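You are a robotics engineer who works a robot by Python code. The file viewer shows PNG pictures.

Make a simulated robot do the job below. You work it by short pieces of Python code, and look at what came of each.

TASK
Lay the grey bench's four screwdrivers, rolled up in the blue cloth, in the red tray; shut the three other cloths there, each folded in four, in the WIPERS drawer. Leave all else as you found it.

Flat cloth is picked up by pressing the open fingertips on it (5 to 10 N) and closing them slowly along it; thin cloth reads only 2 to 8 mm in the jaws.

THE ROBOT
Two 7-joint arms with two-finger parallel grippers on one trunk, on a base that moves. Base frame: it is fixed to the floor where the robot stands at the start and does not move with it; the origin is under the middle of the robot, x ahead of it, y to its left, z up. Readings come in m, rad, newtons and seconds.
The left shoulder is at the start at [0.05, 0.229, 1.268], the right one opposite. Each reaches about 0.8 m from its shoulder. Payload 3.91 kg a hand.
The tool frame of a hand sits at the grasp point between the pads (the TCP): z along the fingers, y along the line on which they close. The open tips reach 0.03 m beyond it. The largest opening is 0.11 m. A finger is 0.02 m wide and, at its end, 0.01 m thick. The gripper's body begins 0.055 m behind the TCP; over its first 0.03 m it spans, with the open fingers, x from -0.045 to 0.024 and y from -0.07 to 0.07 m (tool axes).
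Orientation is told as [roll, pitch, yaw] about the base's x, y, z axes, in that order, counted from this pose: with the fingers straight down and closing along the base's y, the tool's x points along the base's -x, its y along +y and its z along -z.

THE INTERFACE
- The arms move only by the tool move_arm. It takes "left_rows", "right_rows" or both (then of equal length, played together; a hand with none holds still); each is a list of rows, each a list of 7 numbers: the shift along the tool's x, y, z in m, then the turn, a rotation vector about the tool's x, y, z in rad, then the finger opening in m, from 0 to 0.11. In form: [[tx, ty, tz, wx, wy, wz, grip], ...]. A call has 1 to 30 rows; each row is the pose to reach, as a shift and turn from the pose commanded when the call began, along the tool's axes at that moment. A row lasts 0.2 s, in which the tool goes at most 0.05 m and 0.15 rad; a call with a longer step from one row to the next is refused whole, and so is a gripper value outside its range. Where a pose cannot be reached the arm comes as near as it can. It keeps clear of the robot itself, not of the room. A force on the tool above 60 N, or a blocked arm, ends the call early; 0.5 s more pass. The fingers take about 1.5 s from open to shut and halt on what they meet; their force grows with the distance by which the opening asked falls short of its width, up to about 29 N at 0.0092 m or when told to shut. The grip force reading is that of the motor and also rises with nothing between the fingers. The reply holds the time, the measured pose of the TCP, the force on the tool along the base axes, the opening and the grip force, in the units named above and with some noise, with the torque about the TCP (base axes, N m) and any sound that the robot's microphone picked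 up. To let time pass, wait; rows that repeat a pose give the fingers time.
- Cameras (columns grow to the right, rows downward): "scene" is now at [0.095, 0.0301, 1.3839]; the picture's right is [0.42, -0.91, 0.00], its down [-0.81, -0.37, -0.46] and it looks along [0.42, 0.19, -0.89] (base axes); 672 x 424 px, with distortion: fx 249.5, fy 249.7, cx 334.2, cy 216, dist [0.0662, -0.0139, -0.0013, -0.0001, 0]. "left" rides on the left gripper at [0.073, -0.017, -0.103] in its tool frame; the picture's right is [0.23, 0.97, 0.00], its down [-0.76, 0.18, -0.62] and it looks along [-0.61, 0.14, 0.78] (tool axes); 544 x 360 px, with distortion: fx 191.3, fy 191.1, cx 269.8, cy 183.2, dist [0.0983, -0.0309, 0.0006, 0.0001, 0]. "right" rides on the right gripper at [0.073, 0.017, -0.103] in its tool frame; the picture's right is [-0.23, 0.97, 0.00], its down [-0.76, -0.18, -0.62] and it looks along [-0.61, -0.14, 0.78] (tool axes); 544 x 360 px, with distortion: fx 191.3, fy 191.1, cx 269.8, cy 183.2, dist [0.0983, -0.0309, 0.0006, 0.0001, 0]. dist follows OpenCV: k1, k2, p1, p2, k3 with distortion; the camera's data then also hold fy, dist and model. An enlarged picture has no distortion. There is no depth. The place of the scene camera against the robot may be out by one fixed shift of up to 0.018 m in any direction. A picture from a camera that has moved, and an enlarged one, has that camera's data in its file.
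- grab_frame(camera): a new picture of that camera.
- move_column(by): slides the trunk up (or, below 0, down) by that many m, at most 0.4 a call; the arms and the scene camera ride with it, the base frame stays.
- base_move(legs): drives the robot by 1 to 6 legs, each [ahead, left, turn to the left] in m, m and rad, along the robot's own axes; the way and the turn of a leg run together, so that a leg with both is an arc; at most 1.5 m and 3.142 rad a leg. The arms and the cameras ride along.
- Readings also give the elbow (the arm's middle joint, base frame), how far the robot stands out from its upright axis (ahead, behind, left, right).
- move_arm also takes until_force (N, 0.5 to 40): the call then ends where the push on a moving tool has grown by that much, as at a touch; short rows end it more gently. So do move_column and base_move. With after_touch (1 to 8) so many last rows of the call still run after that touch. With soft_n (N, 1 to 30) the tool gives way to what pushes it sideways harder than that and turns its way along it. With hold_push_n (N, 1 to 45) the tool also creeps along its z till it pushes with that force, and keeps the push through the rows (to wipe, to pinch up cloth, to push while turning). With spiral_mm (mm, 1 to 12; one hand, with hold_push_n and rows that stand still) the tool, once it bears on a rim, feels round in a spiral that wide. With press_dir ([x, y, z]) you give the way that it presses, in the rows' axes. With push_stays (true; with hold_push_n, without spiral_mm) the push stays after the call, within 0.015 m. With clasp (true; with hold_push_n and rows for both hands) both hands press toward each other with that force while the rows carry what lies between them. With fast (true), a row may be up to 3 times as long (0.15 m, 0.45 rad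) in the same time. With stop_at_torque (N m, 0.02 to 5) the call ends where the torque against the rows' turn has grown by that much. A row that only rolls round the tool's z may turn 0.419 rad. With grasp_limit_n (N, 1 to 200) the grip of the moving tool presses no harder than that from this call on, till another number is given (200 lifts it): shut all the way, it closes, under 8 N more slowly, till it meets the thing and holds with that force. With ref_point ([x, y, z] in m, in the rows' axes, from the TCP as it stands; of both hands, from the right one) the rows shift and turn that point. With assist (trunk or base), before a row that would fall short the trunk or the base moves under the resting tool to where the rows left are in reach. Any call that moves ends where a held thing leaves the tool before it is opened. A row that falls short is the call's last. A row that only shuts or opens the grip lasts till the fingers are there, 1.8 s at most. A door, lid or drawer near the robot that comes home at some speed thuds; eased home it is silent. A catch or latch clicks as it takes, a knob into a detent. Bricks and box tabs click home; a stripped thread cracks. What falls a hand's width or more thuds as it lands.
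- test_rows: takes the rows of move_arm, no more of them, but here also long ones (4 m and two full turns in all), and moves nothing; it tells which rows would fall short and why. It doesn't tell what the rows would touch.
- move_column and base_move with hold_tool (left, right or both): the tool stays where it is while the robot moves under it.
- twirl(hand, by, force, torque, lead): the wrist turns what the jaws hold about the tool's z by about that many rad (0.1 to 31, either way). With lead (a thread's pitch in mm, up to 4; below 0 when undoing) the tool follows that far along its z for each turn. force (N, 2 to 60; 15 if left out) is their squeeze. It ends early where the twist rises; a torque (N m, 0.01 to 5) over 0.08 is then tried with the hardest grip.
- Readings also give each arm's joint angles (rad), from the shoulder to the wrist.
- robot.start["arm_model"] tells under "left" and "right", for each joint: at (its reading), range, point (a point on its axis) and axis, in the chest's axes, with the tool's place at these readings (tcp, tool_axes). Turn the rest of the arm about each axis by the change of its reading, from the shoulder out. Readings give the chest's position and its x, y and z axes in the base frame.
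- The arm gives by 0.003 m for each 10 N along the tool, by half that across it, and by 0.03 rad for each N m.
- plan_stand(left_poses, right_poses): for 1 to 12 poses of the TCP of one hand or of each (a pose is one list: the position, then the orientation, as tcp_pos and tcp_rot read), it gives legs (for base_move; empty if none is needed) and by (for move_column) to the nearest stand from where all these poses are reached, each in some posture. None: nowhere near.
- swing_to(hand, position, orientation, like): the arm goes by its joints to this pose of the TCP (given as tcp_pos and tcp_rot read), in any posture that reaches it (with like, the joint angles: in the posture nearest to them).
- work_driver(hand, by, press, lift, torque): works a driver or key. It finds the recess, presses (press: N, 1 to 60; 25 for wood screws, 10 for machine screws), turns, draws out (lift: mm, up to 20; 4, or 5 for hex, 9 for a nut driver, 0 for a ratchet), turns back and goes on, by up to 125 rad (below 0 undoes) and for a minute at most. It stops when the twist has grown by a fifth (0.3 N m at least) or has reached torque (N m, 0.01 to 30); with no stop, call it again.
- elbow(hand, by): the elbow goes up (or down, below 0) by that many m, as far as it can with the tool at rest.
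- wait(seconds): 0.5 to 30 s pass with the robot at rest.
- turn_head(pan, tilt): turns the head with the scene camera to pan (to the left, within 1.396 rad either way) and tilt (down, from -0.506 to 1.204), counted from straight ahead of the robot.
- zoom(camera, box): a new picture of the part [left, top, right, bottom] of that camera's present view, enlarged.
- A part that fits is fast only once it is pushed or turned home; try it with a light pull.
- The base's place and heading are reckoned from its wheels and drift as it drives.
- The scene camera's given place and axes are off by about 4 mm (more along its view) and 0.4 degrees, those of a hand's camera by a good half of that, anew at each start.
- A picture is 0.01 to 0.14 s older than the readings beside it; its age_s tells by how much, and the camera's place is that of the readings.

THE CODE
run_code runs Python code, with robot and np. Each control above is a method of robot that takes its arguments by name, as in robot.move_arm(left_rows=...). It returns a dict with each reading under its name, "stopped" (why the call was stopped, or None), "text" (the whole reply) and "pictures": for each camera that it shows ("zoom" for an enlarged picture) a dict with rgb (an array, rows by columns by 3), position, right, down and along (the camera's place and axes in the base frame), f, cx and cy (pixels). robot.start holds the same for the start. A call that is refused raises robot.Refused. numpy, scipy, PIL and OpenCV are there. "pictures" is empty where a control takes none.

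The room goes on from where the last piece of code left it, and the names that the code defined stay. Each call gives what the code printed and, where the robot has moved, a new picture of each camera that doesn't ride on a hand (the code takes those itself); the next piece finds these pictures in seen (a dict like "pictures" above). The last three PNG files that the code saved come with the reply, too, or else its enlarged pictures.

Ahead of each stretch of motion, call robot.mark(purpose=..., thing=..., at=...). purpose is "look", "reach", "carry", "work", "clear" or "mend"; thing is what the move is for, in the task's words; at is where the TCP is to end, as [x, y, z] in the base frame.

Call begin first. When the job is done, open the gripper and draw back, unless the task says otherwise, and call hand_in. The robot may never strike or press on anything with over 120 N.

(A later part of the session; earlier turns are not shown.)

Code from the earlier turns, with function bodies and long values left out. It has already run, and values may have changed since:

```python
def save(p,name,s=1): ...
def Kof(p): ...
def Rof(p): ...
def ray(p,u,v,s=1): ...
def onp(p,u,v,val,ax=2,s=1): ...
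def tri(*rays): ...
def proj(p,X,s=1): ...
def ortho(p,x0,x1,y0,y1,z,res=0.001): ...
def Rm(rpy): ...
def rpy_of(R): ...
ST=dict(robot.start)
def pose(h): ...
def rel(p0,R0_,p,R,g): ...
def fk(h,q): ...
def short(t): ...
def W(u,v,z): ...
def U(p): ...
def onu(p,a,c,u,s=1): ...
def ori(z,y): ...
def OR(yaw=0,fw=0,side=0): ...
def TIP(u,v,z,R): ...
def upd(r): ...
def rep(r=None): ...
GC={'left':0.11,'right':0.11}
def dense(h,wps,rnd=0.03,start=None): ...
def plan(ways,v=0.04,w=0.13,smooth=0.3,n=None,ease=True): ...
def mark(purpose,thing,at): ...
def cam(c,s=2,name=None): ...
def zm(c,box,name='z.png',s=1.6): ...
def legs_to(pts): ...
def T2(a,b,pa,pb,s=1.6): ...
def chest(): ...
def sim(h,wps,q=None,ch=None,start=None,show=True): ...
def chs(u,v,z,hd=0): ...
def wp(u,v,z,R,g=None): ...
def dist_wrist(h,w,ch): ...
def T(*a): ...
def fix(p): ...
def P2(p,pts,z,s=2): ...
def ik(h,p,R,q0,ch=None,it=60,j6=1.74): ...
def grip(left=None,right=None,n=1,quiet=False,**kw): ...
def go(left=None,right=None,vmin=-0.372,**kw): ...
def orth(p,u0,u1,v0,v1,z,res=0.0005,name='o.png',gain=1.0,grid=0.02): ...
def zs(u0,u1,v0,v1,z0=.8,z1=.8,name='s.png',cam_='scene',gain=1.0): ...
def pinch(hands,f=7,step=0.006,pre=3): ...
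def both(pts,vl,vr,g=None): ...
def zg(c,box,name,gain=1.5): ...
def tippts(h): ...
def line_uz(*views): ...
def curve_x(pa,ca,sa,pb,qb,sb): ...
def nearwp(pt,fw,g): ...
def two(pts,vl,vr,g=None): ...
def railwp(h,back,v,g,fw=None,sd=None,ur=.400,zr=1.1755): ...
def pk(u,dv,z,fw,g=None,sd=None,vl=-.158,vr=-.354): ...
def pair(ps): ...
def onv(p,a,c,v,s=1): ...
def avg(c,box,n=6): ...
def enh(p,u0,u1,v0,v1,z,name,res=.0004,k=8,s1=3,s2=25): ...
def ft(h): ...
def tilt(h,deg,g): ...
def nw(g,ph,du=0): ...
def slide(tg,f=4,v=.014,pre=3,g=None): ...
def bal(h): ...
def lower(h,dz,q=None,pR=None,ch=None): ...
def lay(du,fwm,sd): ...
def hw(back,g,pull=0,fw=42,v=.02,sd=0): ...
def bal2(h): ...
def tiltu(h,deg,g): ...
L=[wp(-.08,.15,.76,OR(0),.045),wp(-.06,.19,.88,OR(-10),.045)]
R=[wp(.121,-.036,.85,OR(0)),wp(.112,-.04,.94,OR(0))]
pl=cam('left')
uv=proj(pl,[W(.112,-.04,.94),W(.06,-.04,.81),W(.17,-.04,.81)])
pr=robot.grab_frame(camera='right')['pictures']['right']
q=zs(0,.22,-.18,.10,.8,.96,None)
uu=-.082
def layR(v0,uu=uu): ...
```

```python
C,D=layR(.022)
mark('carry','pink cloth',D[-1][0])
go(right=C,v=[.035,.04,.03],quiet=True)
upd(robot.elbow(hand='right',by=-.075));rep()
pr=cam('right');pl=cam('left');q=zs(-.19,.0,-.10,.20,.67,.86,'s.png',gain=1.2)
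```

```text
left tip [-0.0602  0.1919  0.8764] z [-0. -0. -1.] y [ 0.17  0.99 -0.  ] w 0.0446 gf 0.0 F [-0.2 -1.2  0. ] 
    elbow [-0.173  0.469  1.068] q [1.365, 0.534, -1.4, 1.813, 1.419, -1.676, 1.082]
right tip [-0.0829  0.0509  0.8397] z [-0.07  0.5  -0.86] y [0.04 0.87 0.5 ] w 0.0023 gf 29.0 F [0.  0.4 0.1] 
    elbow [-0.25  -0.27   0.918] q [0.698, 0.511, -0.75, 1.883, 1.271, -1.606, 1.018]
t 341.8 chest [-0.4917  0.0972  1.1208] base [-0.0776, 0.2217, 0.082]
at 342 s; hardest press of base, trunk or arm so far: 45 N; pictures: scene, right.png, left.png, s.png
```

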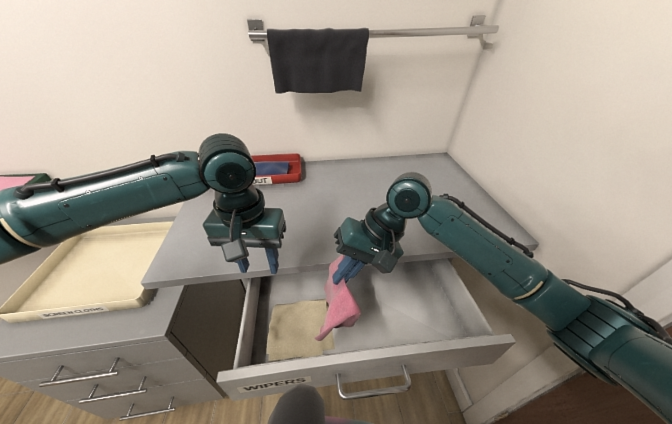

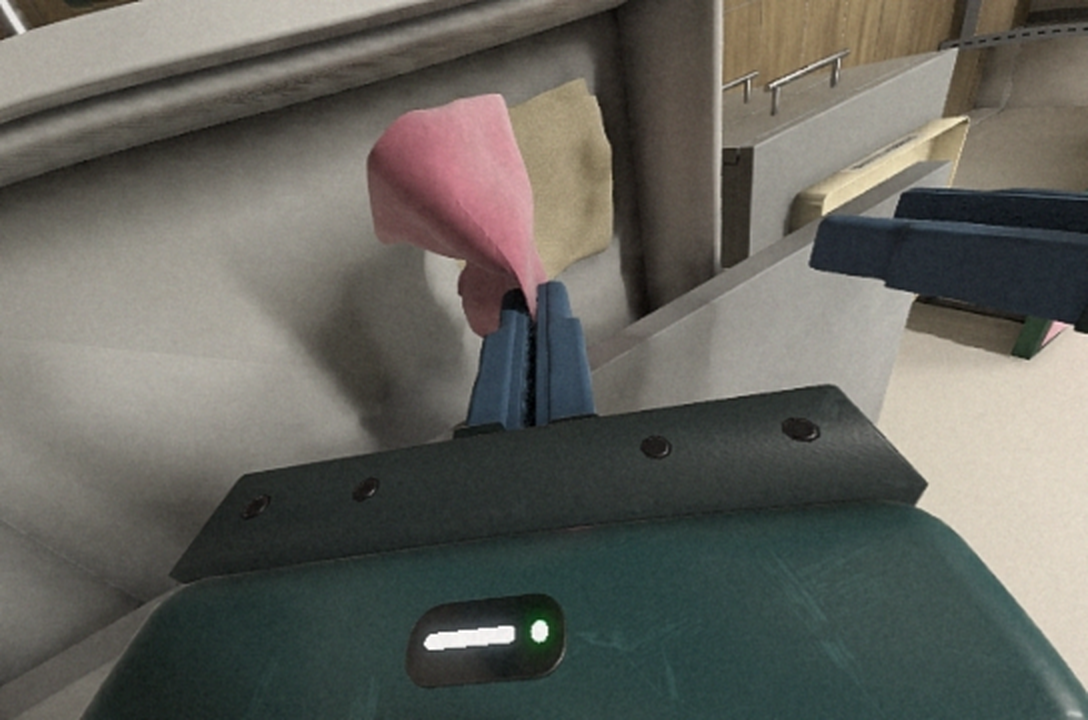

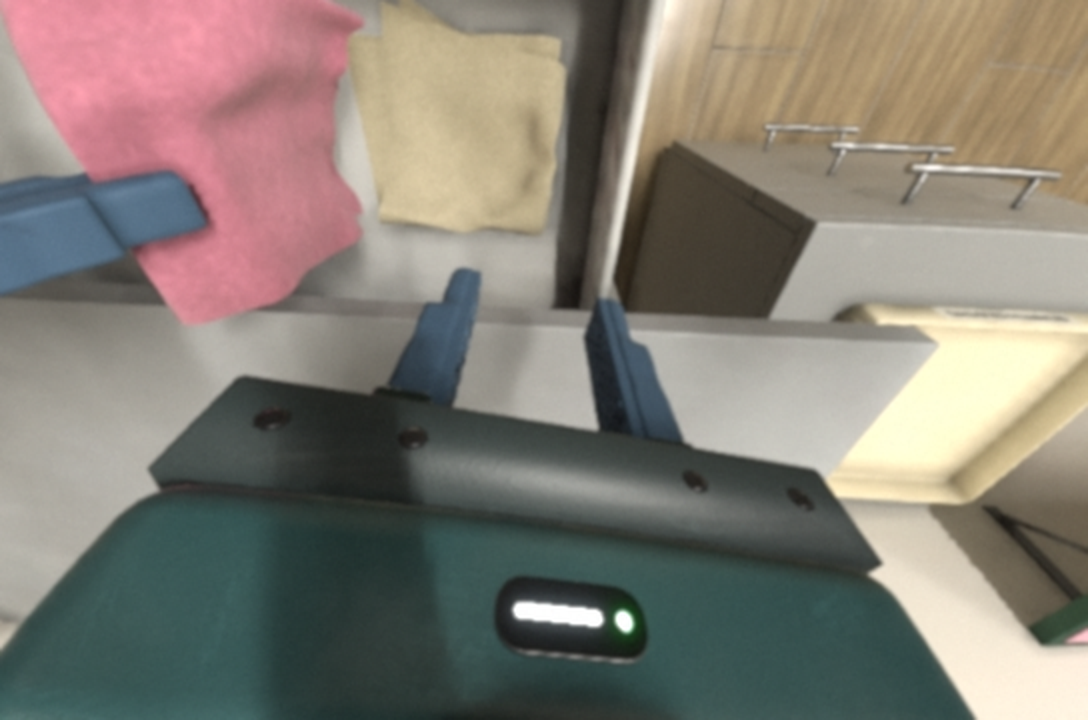

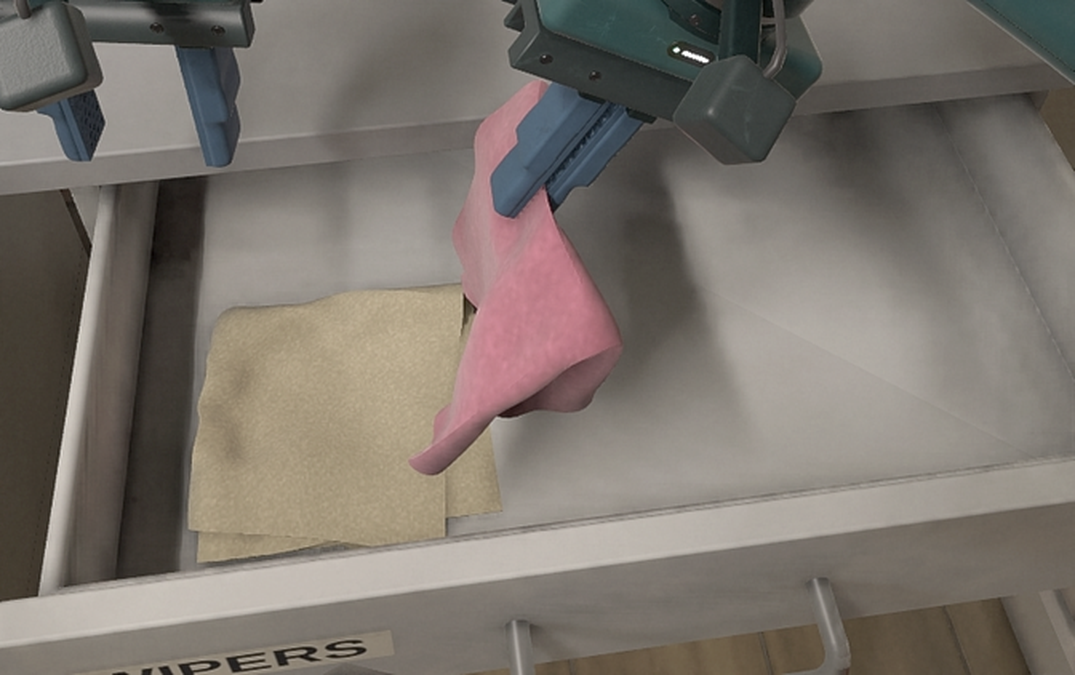

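```python
go(right=D[:3],v=[.018,.015,.015],smooth=.25)
pr=cam('right');q=zs(-.19,.0,-.14,.16,.67,.80,'s.png',gain=1.2)
```

```text
stopped: None ["right joints allow a turn about the tool's z of: [2.618, -3.665]", 'hardest press of base, trunk or arm so far: 45 N', 'stops so far: 1']
left tip [-0.0601  0.1919  0.8766] z [-0. -0. -1.] y [ 0.16  0.99 -0.  ] w 0.0446 gf 0.1 F [-0.2 -0.9  0.1] 
    elbow [-0.173  0.469  1.068] q [1.367, 0.534, -1.4, 1.813, 1.419, -1.676, 1.082]
right tip [-0.0821 -0.0229  0.7578] z [-0.05  0.5  -0.86] y [0.03 0.87 0.5 ] w 0.0023 gf 28.8 F [0.1 0.5 0.1] 
    elbow [-0.307 -0.317  0.91 ] q [0.497, 0.688, -0.703, 1.815, 1.267, -1.428, 0.733]
t 343.8 chest [-0.4917  0.0972  1.1209] base [-0.0776, 0.2217, 0.082]
at 344 s; hardest press of base, trunk or arm so far: 45 N; pictures: scene, right.png, s.png
```

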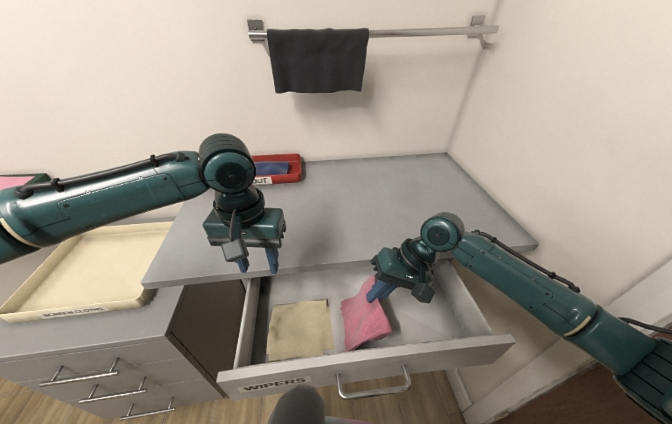

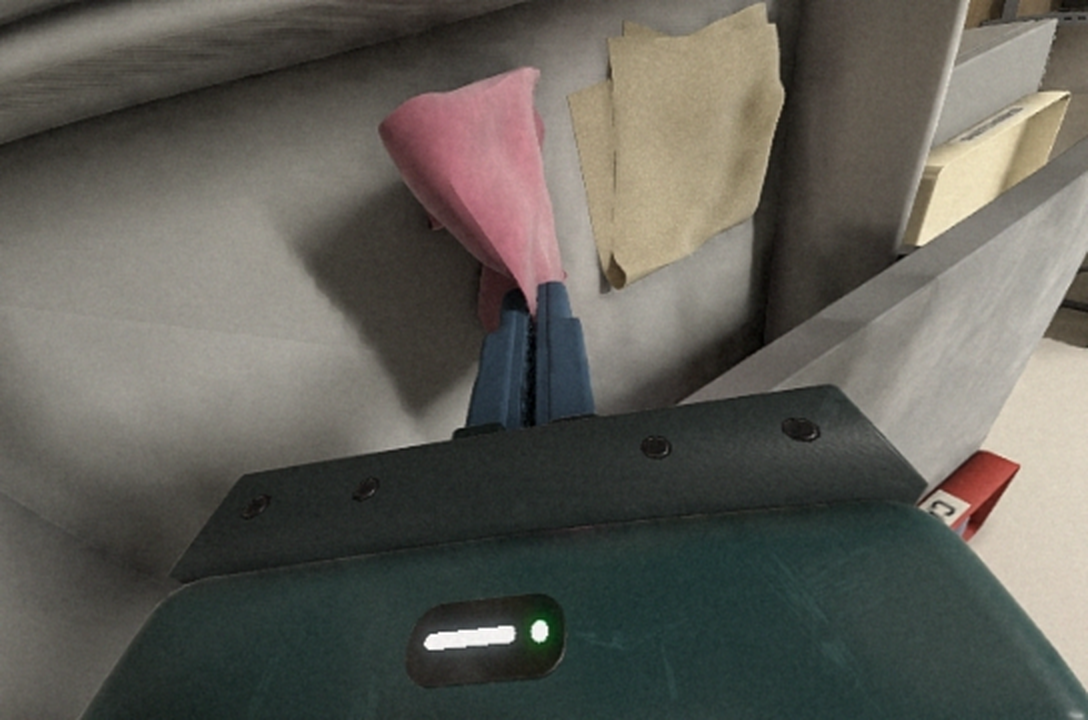

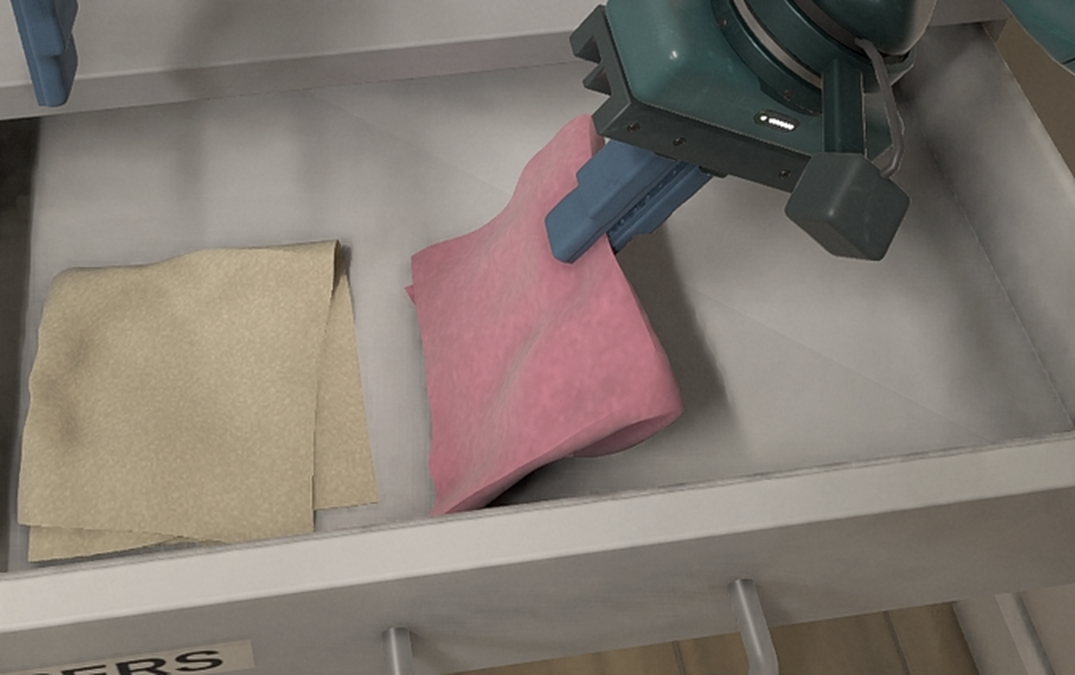

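```python
z2=zg('right',[180,20,310,180],'z2.png',1.8)
pr=robot.grab_frame(camera='right')['pictures']['right']
print(P2(pr,[(433,229),(543,125),(538,70),(565,276),(488,333),(483,270)],.672))
pl=robot.grab_frame(camera='left')['pictures']['left'];z1=zg('left',[40,0,220,150],'z1.png',1.3)
q=zs(-.17,-.06,-.09,.06,.67,.74,'s.png',gain=1.8)
```

```text
[[-0.1032 -0.0332  0.672 ]
 [-0.1295  0.0425  0.672 ]
 [-0.1513  0.0459  0.672 ]
 [-0.0472  0.0355  0.672 ]
 [-0.0353 -0.0266  0.672 ]
 [-0.0732 -0.0156  0.672 ]]
at 344 s; hardest press of base, trunk or arm so far: 45 N; pictures: z2.png, z1.png, s.png
```

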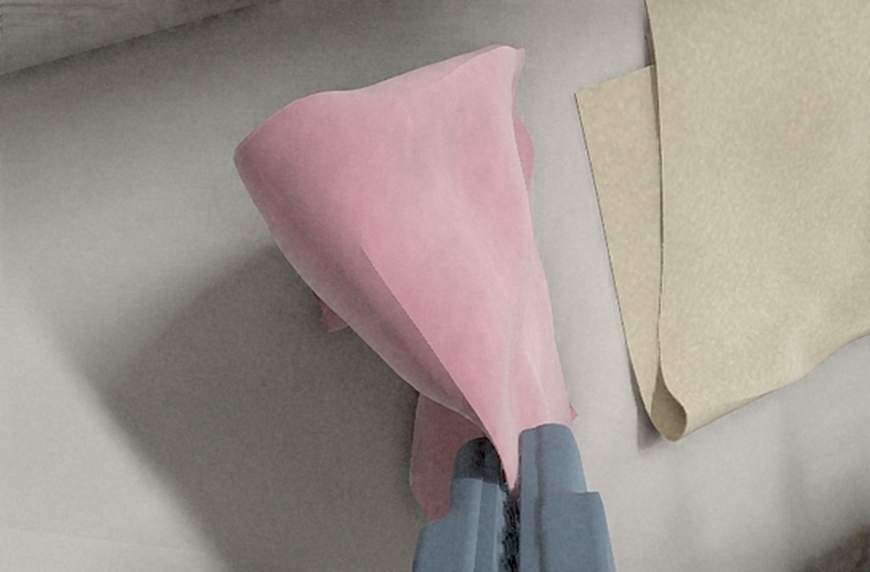

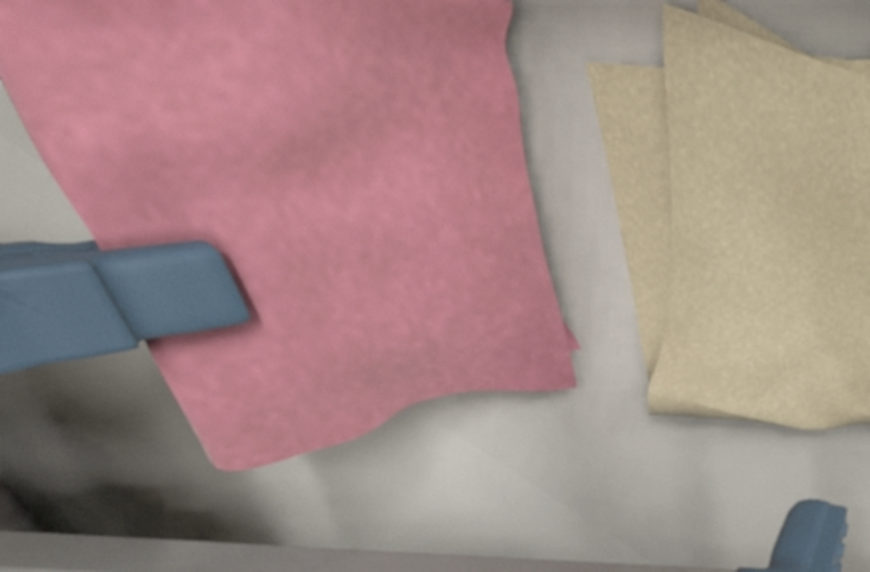

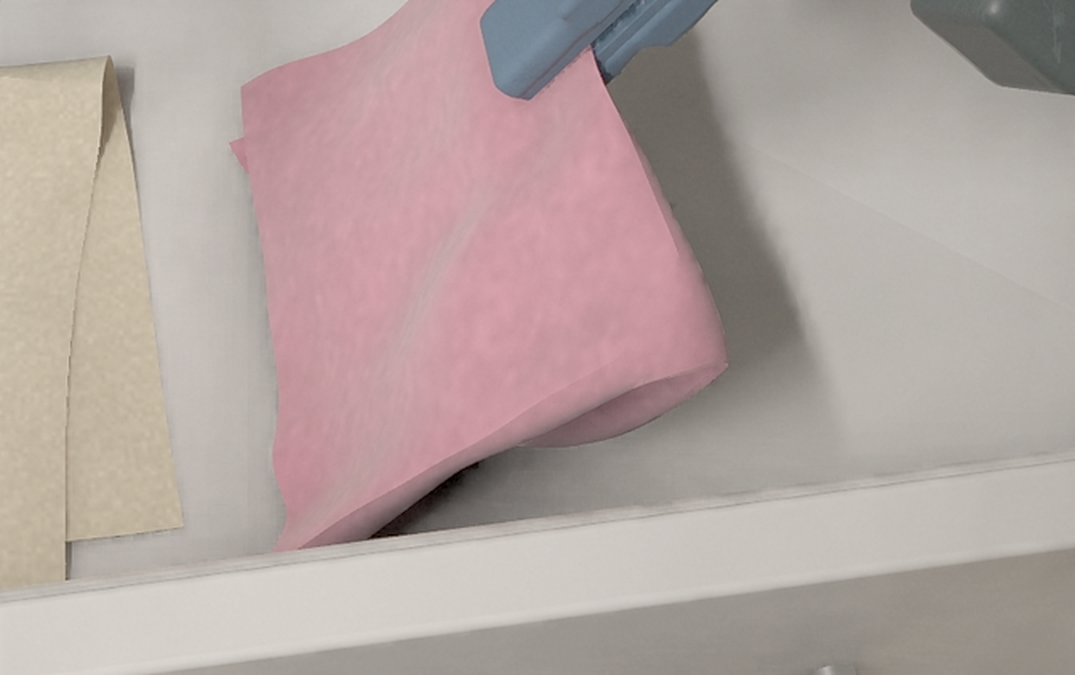

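```python
go(right=[wp(-.074,-.045,.755,OR(4,0,31)),wp(-.064,-.072,.754,OR(8,3,31))],v=.016)
z2=zg('right',[160,10,330,190],'z2.png',1.8)
q=zs(-.19,.0,-.18,.08,.67,.78,'s.png',gain=1.5)
```

```text
stopped: None ["right joints allow a turn about the tool's z of: [2.967, -3.316]", 'hardest press of base, trunk or arm so far: 45 N', 'stops so far: 1']
left tip [-0.0601  0.1919  0.8765] z [-0. -0. -1.] y [ 0.17  0.99 -0.  ] w 0.0446 gf 0.1 F [ 0.1 -1.1  0. ] 
    elbow [-0.173  0.469  1.068] q [1.367, 0.534, -1.4, 1.813, 1.419, -1.676, 1.082]
right tip [-0.0635 -0.0727  0.7536] z [ 0.04  0.52 -0.86] y [-0.17  0.85  0.5 ] w 0.0023 gf 29.1 F [-0.1  0.5 -0.2] 
    elbow [-0.328 -0.345  0.925] q [0.442, 0.799, -0.637, 1.794, 1.316, -1.325, 0.422]
t 345.1 chest [-0.4916  0.0972  1.1209] base [-0.0776, 0.2217, 0.082]
at 345 s; hardest press of base, trunk or arm so far: 45 N; pictures: scene, z2.png, s.png
```

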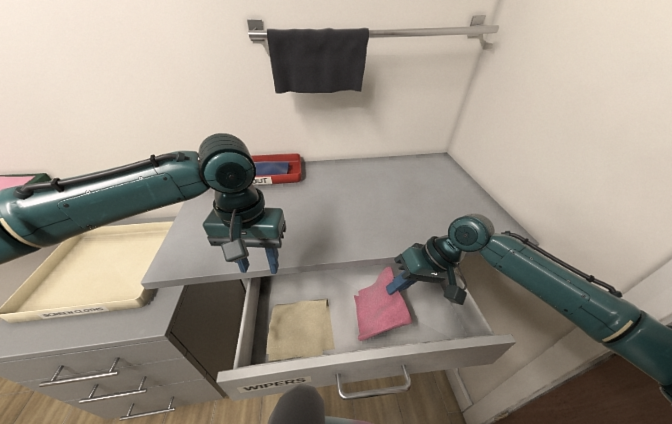

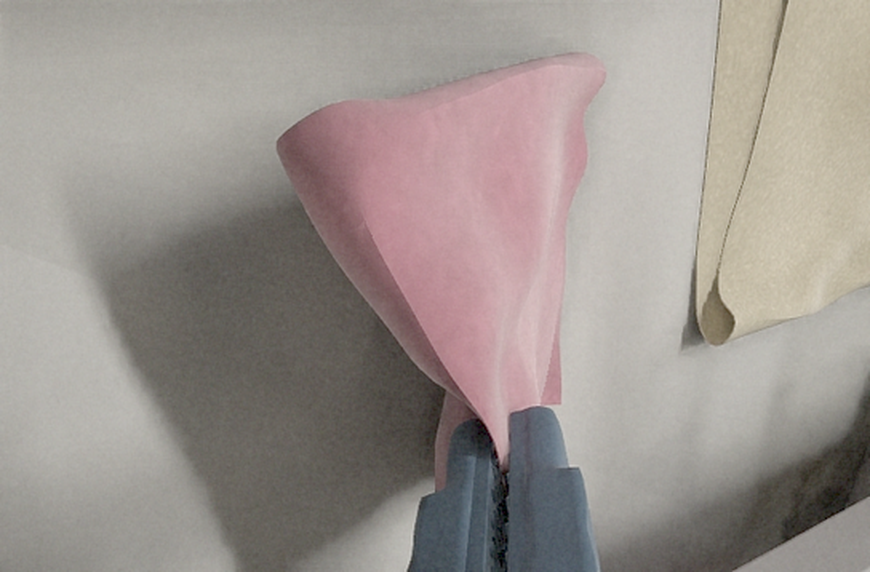

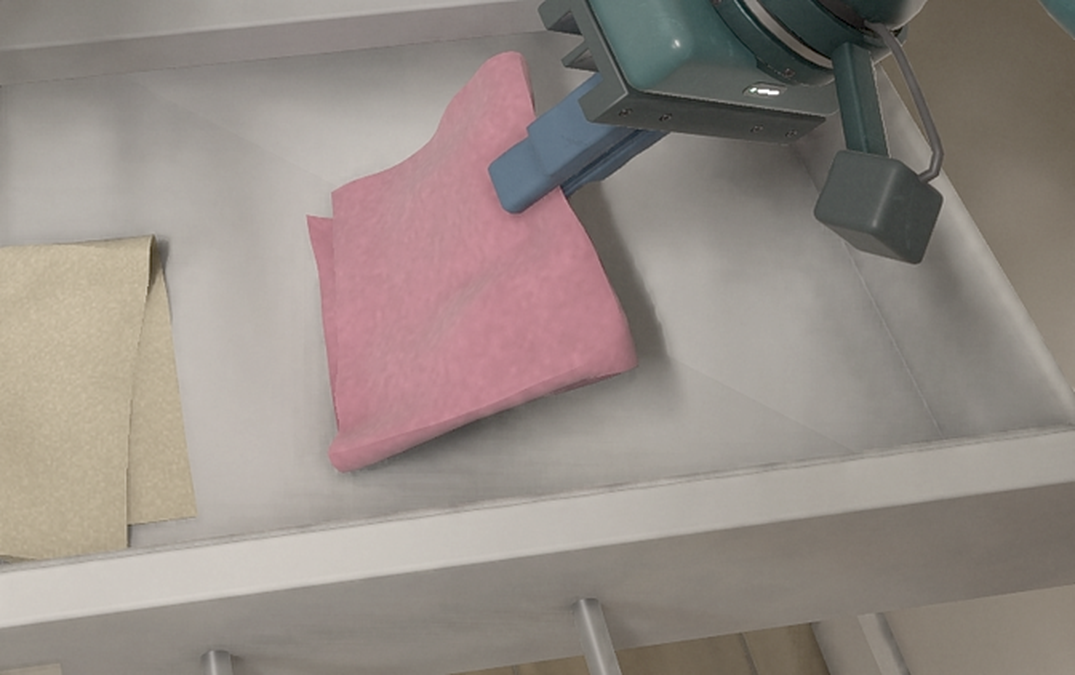

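```python
q=zs(-.16,-.09,-.13,.0,.67,.75,'s.png',gain=2.0)
pl=cam('left');z1=zg('left',[20,0,200,130],'z1.png',1.5)
```

```text
at 345 s; hardest press of base, trunk or arm so far: 45 N; pictures: s.png, left.png, z1.png
```

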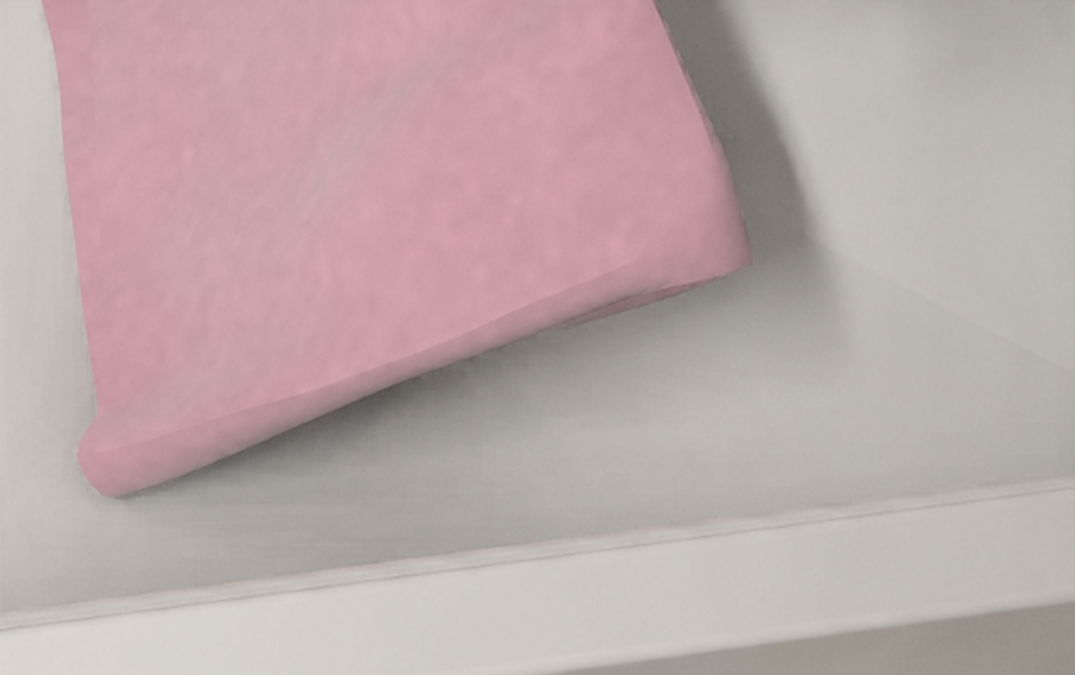

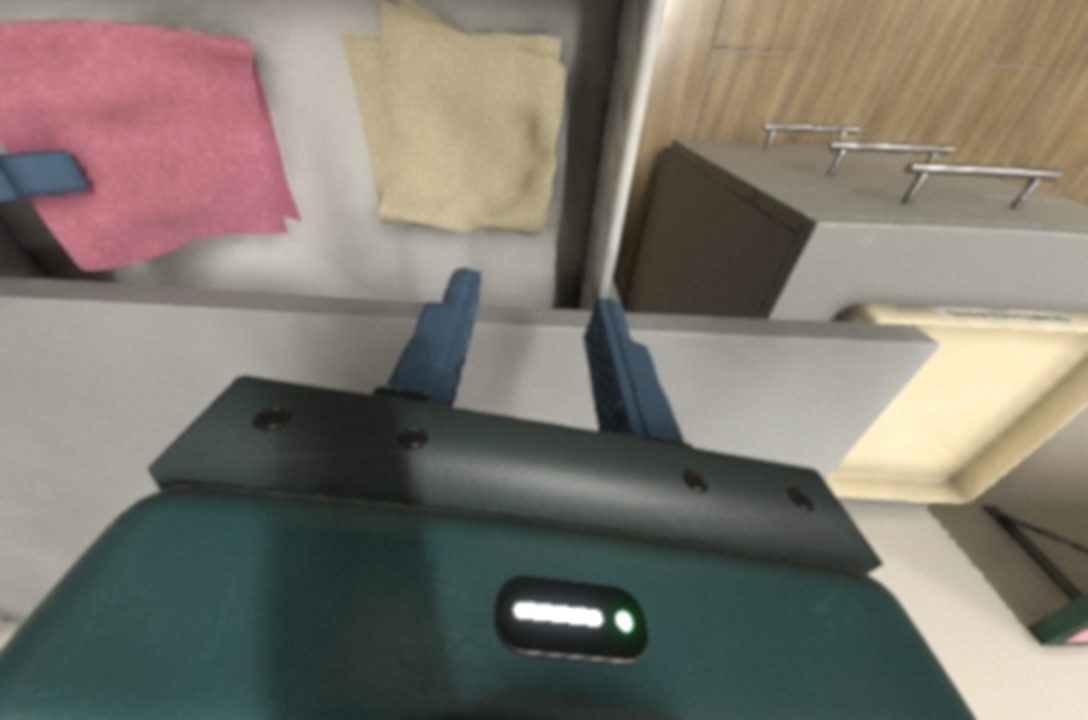

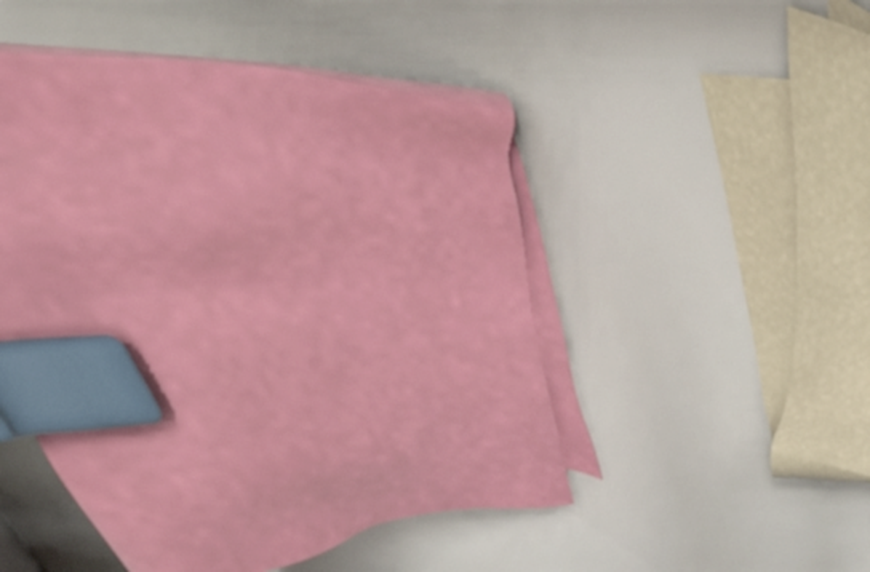

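```python
D2=[wp(-.061,-.098,.728,OR(7,4,27)),wp(-.059,-.122,.700,OR(5,5,23)),wp(-.059,-.134,.687,OR(4,5,21))]
sim('right',D2+[wp(-.06,-.146,.702,OR(2,5,16))])
mark('carry','pink cloth',D2[-1][0])
go(right=D2,v=[.016,.016,.01],smooth=.25)
z2=zg('right',[150,10,380,200],'z2.png',1.6)
q=zs(-.17,.02,-.2,.03,.67,.72,'s.png',gain=1.5)
z1=zg('left',[0,0,180,150],'z1.png',1.5)
```

```text
right err 0.0000 (max 0.0000) elbow [-0.334 -0.349  0.926] minv -0.349 q [ 0.42  0.82 -0.65  1.76  1.26 -1.3   0.4 ]
right err 0.0000 (max 0.0000) elbow [-0.34  -0.351  0.926] minv -0.351 q [ 0.39  0.83 -0.67  1.71  1.2  -1.26  0.39]
right err 0.0000 (max 0.0000) elbow [-0.341 -0.352  0.925] minv -0.352 q [ 0.39  0.83 -0.68  1.68  1.17 -1.25  0.39]
right err 0.0000 (max 0.0000) elbow [-0.338 -0.357  0.933] minv -0.357 q [ 0.42  0.86 -0.69  1.74  1.11 -1.32  0.5 ]
stopped: None ["right joints allow a turn about the tool's z of: [3.316, -3.491]", 'hardest press of base, trunk or arm so far: 45 N', 'stops so far: 1']
left tip [-0.0601  0.1919  0.8766] z [-0. -0. -1.] y [ 0.17  0.99 -0.  ] w 0.0446 gf 0.1 F [ 0.  -1.2  0.1] 
    elbow [-0.173  0.469  1.068] q [1.367, 0.534, -1.4, 1.813, 1.419, -1.676, 1.082]
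right tip [-0.0595 -0.1338  0.6864] z [ 0.08  0.36 -0.93] y [-0.1   0.93  0.35] w 0.0023 gf 28.7 F [-0.1  0.4  0. ] 
    elbow [-0.341 -0.351  0.925] q [0.384, 0.833, -0.679, 1.681, 1.166, -1.25, 0.396]
t 346.9 chest [-0.4917  0.0972  1.1209] base [-0.0776, 0.2217, 0.082]
at 347 s; hardest press of base, trunk or arm so far: 45 N; pictures: scene, z2.png, s.png, z1.png
```

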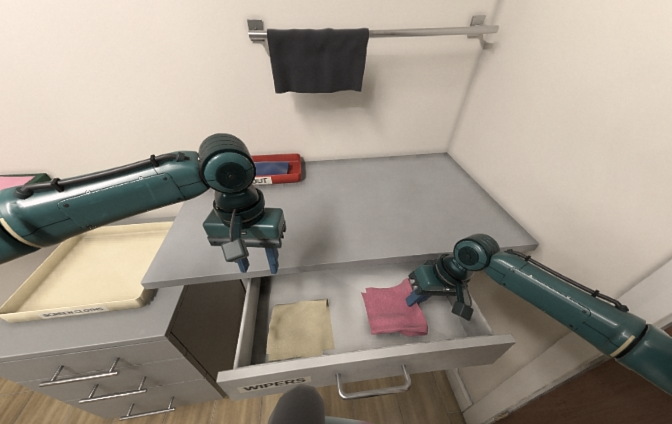

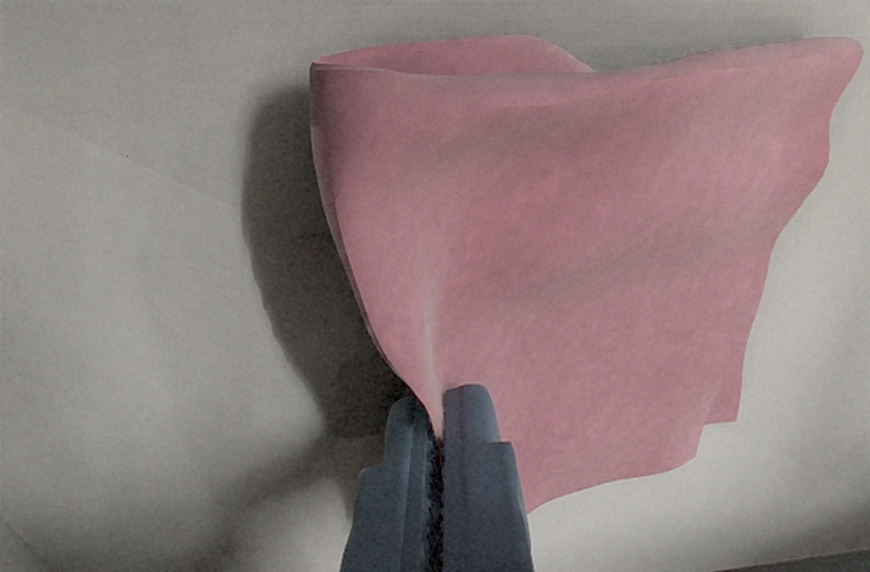

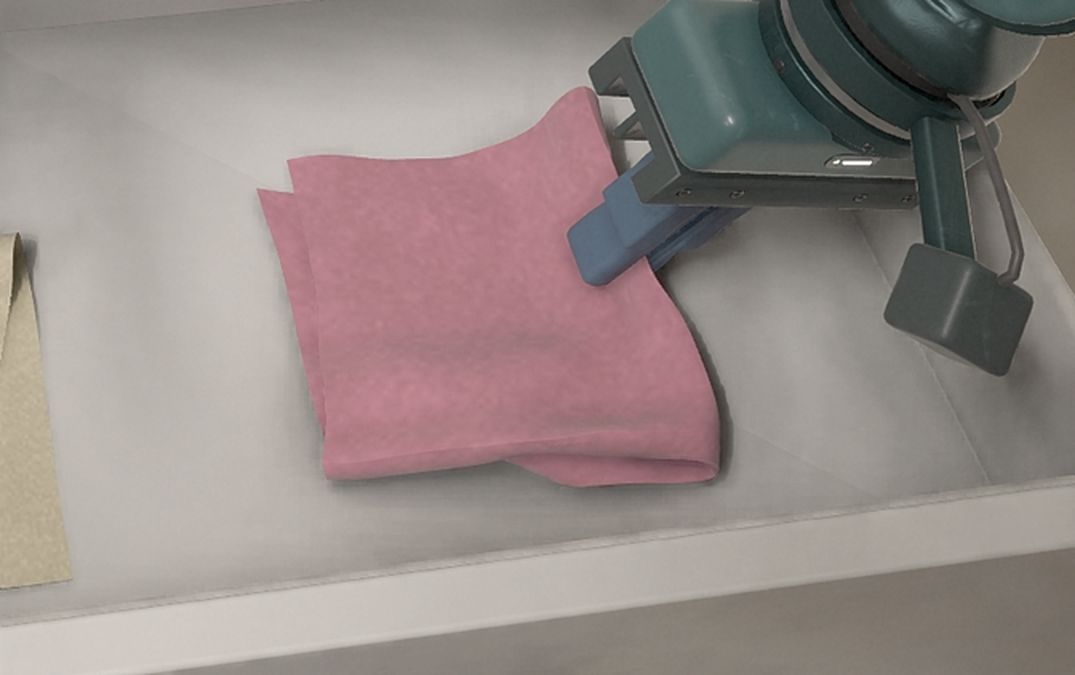

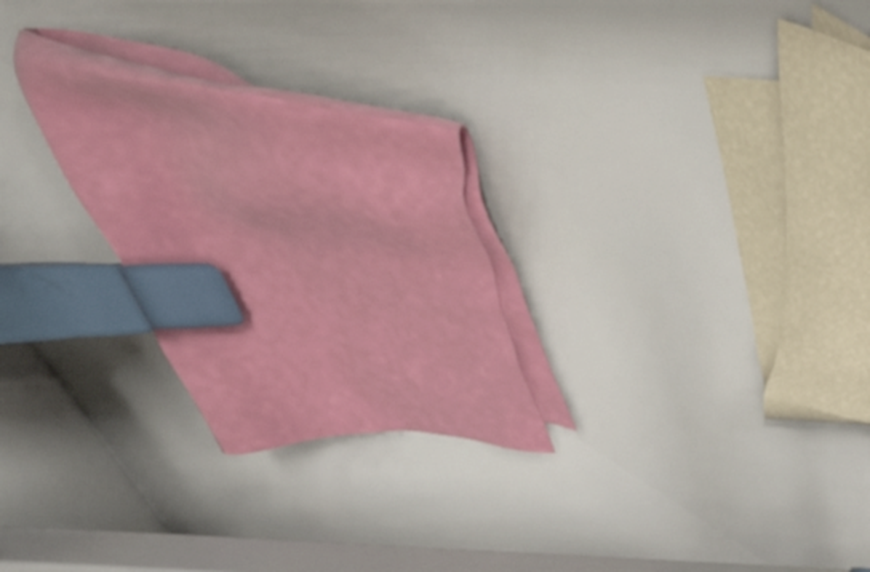

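```python
C=[wp(-.068,-.125,.74,OR(3,3,12)),wp(-.078,-.135,.81,OR(0,0,-3)),wp(-.082,-.165,.83,OR(0,0,-22))]
sim('right',C)
mark('mend','pink cloth',C[-1][0])
go(right=C,v=[.025,.03,.025])
z2=zg('right',[150,0,380,200],'z2.png',1.4)
q=zs(-.19,.0,-.26,-.06,.67,.86,'s.png',gain=1.3)
z1=zg('left',[0,0,180,150],'z1.png',1.5)
```

```text
right err 0.0000 (max 0.0000) elbow [-0.319 -0.351  0.937] minv -0.353 q [ 0.5   0.83 -0.72  1.85  1.07 -1.5   0.64]
right err 0.0000 (max 0.0000) elbow [-0.265 -0.357  0.999] minv -0.357 q [ 0.91  0.88 -1.06  1.96  1.16 -1.74  0.95]
right err 0.0000 (max 0.0000) elbow [-0.216 -0.345  1.092] minv -0.359 q [ 1.46  0.83 -1.72  1.97  1.26 -1.74  1.17]
stopped: None ["right joints allow a turn about the tool's z of: [1.92, -4.189]", 'hardest press of base, trunk or arm so far: 45 N', 'stops so far: 1']
left tip [-0.0599  0.1918  0.877 ] z [-0. -0. -1.] y [ 0.17  0.99 -0.  ] w 0.0446 gf 0.1 F [-0.1 -1.1  0. ] 
    elbow [-0.173  0.469  1.069] q [1.365, 0.532, -1.4, 1.813, 1.417, -1.676, 1.082]
right tip [-0.0817 -0.1643  0.831 ] z [ 0.   -0.38 -0.93] y [-0.01  0.93 -0.38] w 0.0023 gf 28.8 F [ 0.   0.3 -0.1] 
    elbow [-0.236 -0.338  1.011] q [1.038, 0.798, -1.213, 1.967, 1.026, -2.011, 1.035]
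t 349.1 chest [-0.4919  0.0971  1.1221] base [-0.0776, 0.2217, 0.082]
at 350 s; hardest press of base, trunk or arm so far: 45 N; pictures: scene, z2.png, s.png, z1.png
```

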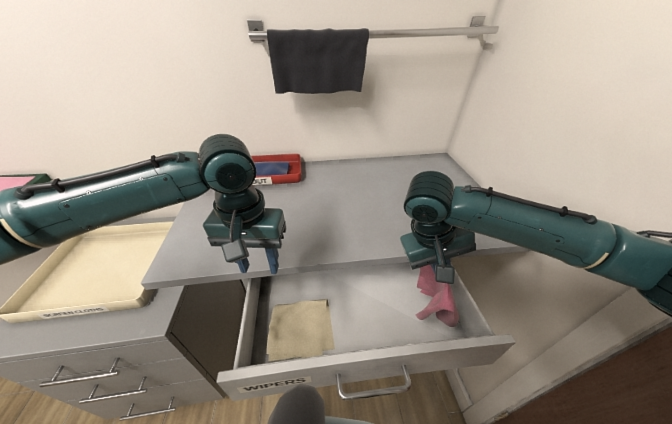

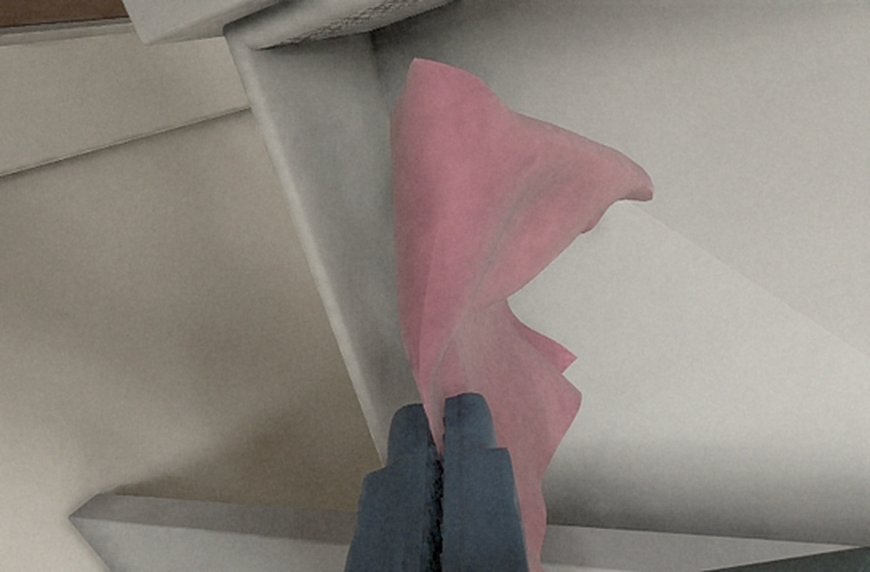

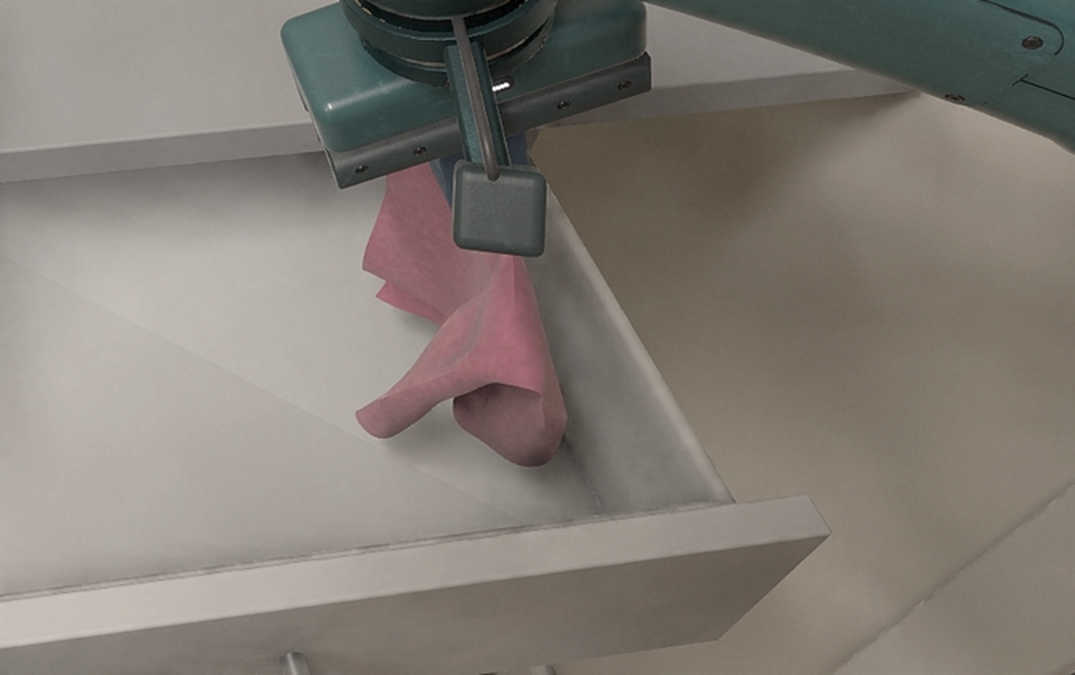

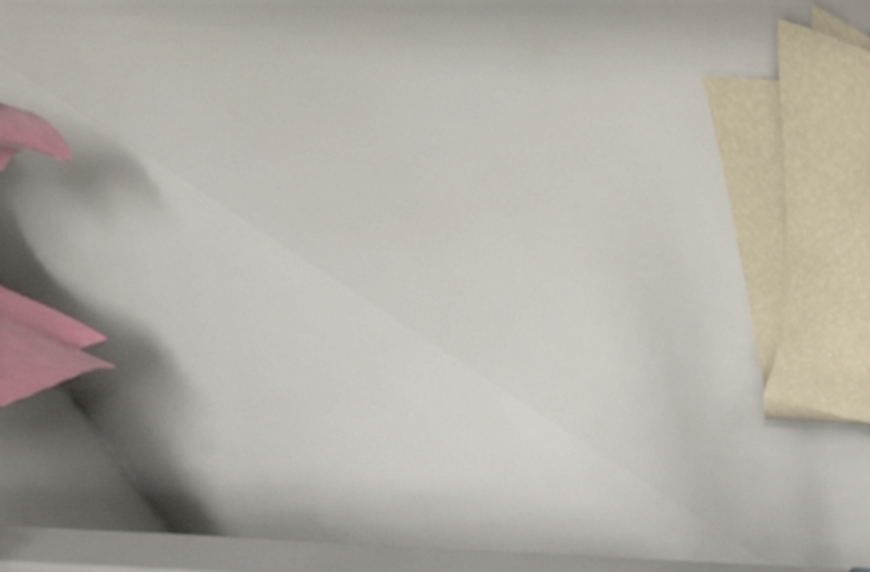

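```python
C=[wp(-.095,-.09,.825,OR(-5,4,-8)),wp(-.108,-.01,.812,OR(-14,6,4)),wp(-.106,.0,.790,OR(-15,6,6)),wp(-.092,-.006,.775,OR(-15,6,8)),wp(-.066,-.022,.768,OR(-15,6,10))]
sim('right',C)
mark('mend','pink cloth',C[-1][0])
go(right=C,v=[.035,.03,.015,.01,.01],smooth=.25)
z2=zg('right',[150,0,380,200],'z2.png',1.4)
q=zs(-.19,.0,-.14,.12,.67,.80,'s.png',gain=1.3)
z1=zg('left',[20,0,220,160],'z1.png',1.5)
```

```text
right err 0.0000 (max 0.0000) elbow [-0.214 -0.34   1.074] minv -0.344 q [ 1.36  0.81 -1.6   2.07  1.25 -1.59  1.38]
right err 0.0000 (max 0.0000) elbow [-0.202 -0.317  1.049] minv -0.344 q [ 1.27  0.71 -1.56  2.1   1.19 -1.44  1.64]
right err 0.0000 (max 0.0000) elbow [-0.203 -0.313  1.036] minv -0.344 q [ 1.22  0.7  -1.57  2.06  1.14 -1.38  1.65]
right err 0.0000 (max 0.0000) elbow [-0.21  -0.319  1.031] minv -0.344 q [ 1.19  0.72 -1.57  2.    1.14 -1.3   1.58]
right err 0.0001 (max 0.0001) elbow [-0.217 -0.328  1.032] minv -0.344 q [ 1.18  0.76 -1.56  1.91  1.19 -1.23  1.45]
stopped: None ["right joints allow a turn about the tool's z of: [2.269, -4.538]", 'hardest press of base, trunk or arm so far: 45 N', 'stops so far: 1']
left tip [-0.0601  0.1919  0.8766] z [-0. -0. -1.] y [ 0.16  0.99 -0.  ] w 0.0446 gf 0.0 F [-0.2 -1.3 -0.3] 
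    elbow [-0.173  0.469  1.069] q [1.363, 0.534, -1.4, 1.812, 1.415, -1.674, 1.082]
right tip [-0.0657 -0.0224  0.7672] z [ 0.11  0.17 -0.98] y [0.25 0.95 0.2 ] w 0.0023 gf 28.7 F [-0.2  0.4 -0.1] 
    elbow [-0.244 -0.318  0.971] q [0.88, 0.712, -1.185, 1.915, 1.045, -1.44, 1.349]
t 353.6 chest [-0.4918  0.097   1.1225] base [-0.0776, 0.2217, 0.082]
at 354 s; hardest press of base, trunk or arm so far: 45 N; pictures: scene, z2.png, s.png, z1.png
```

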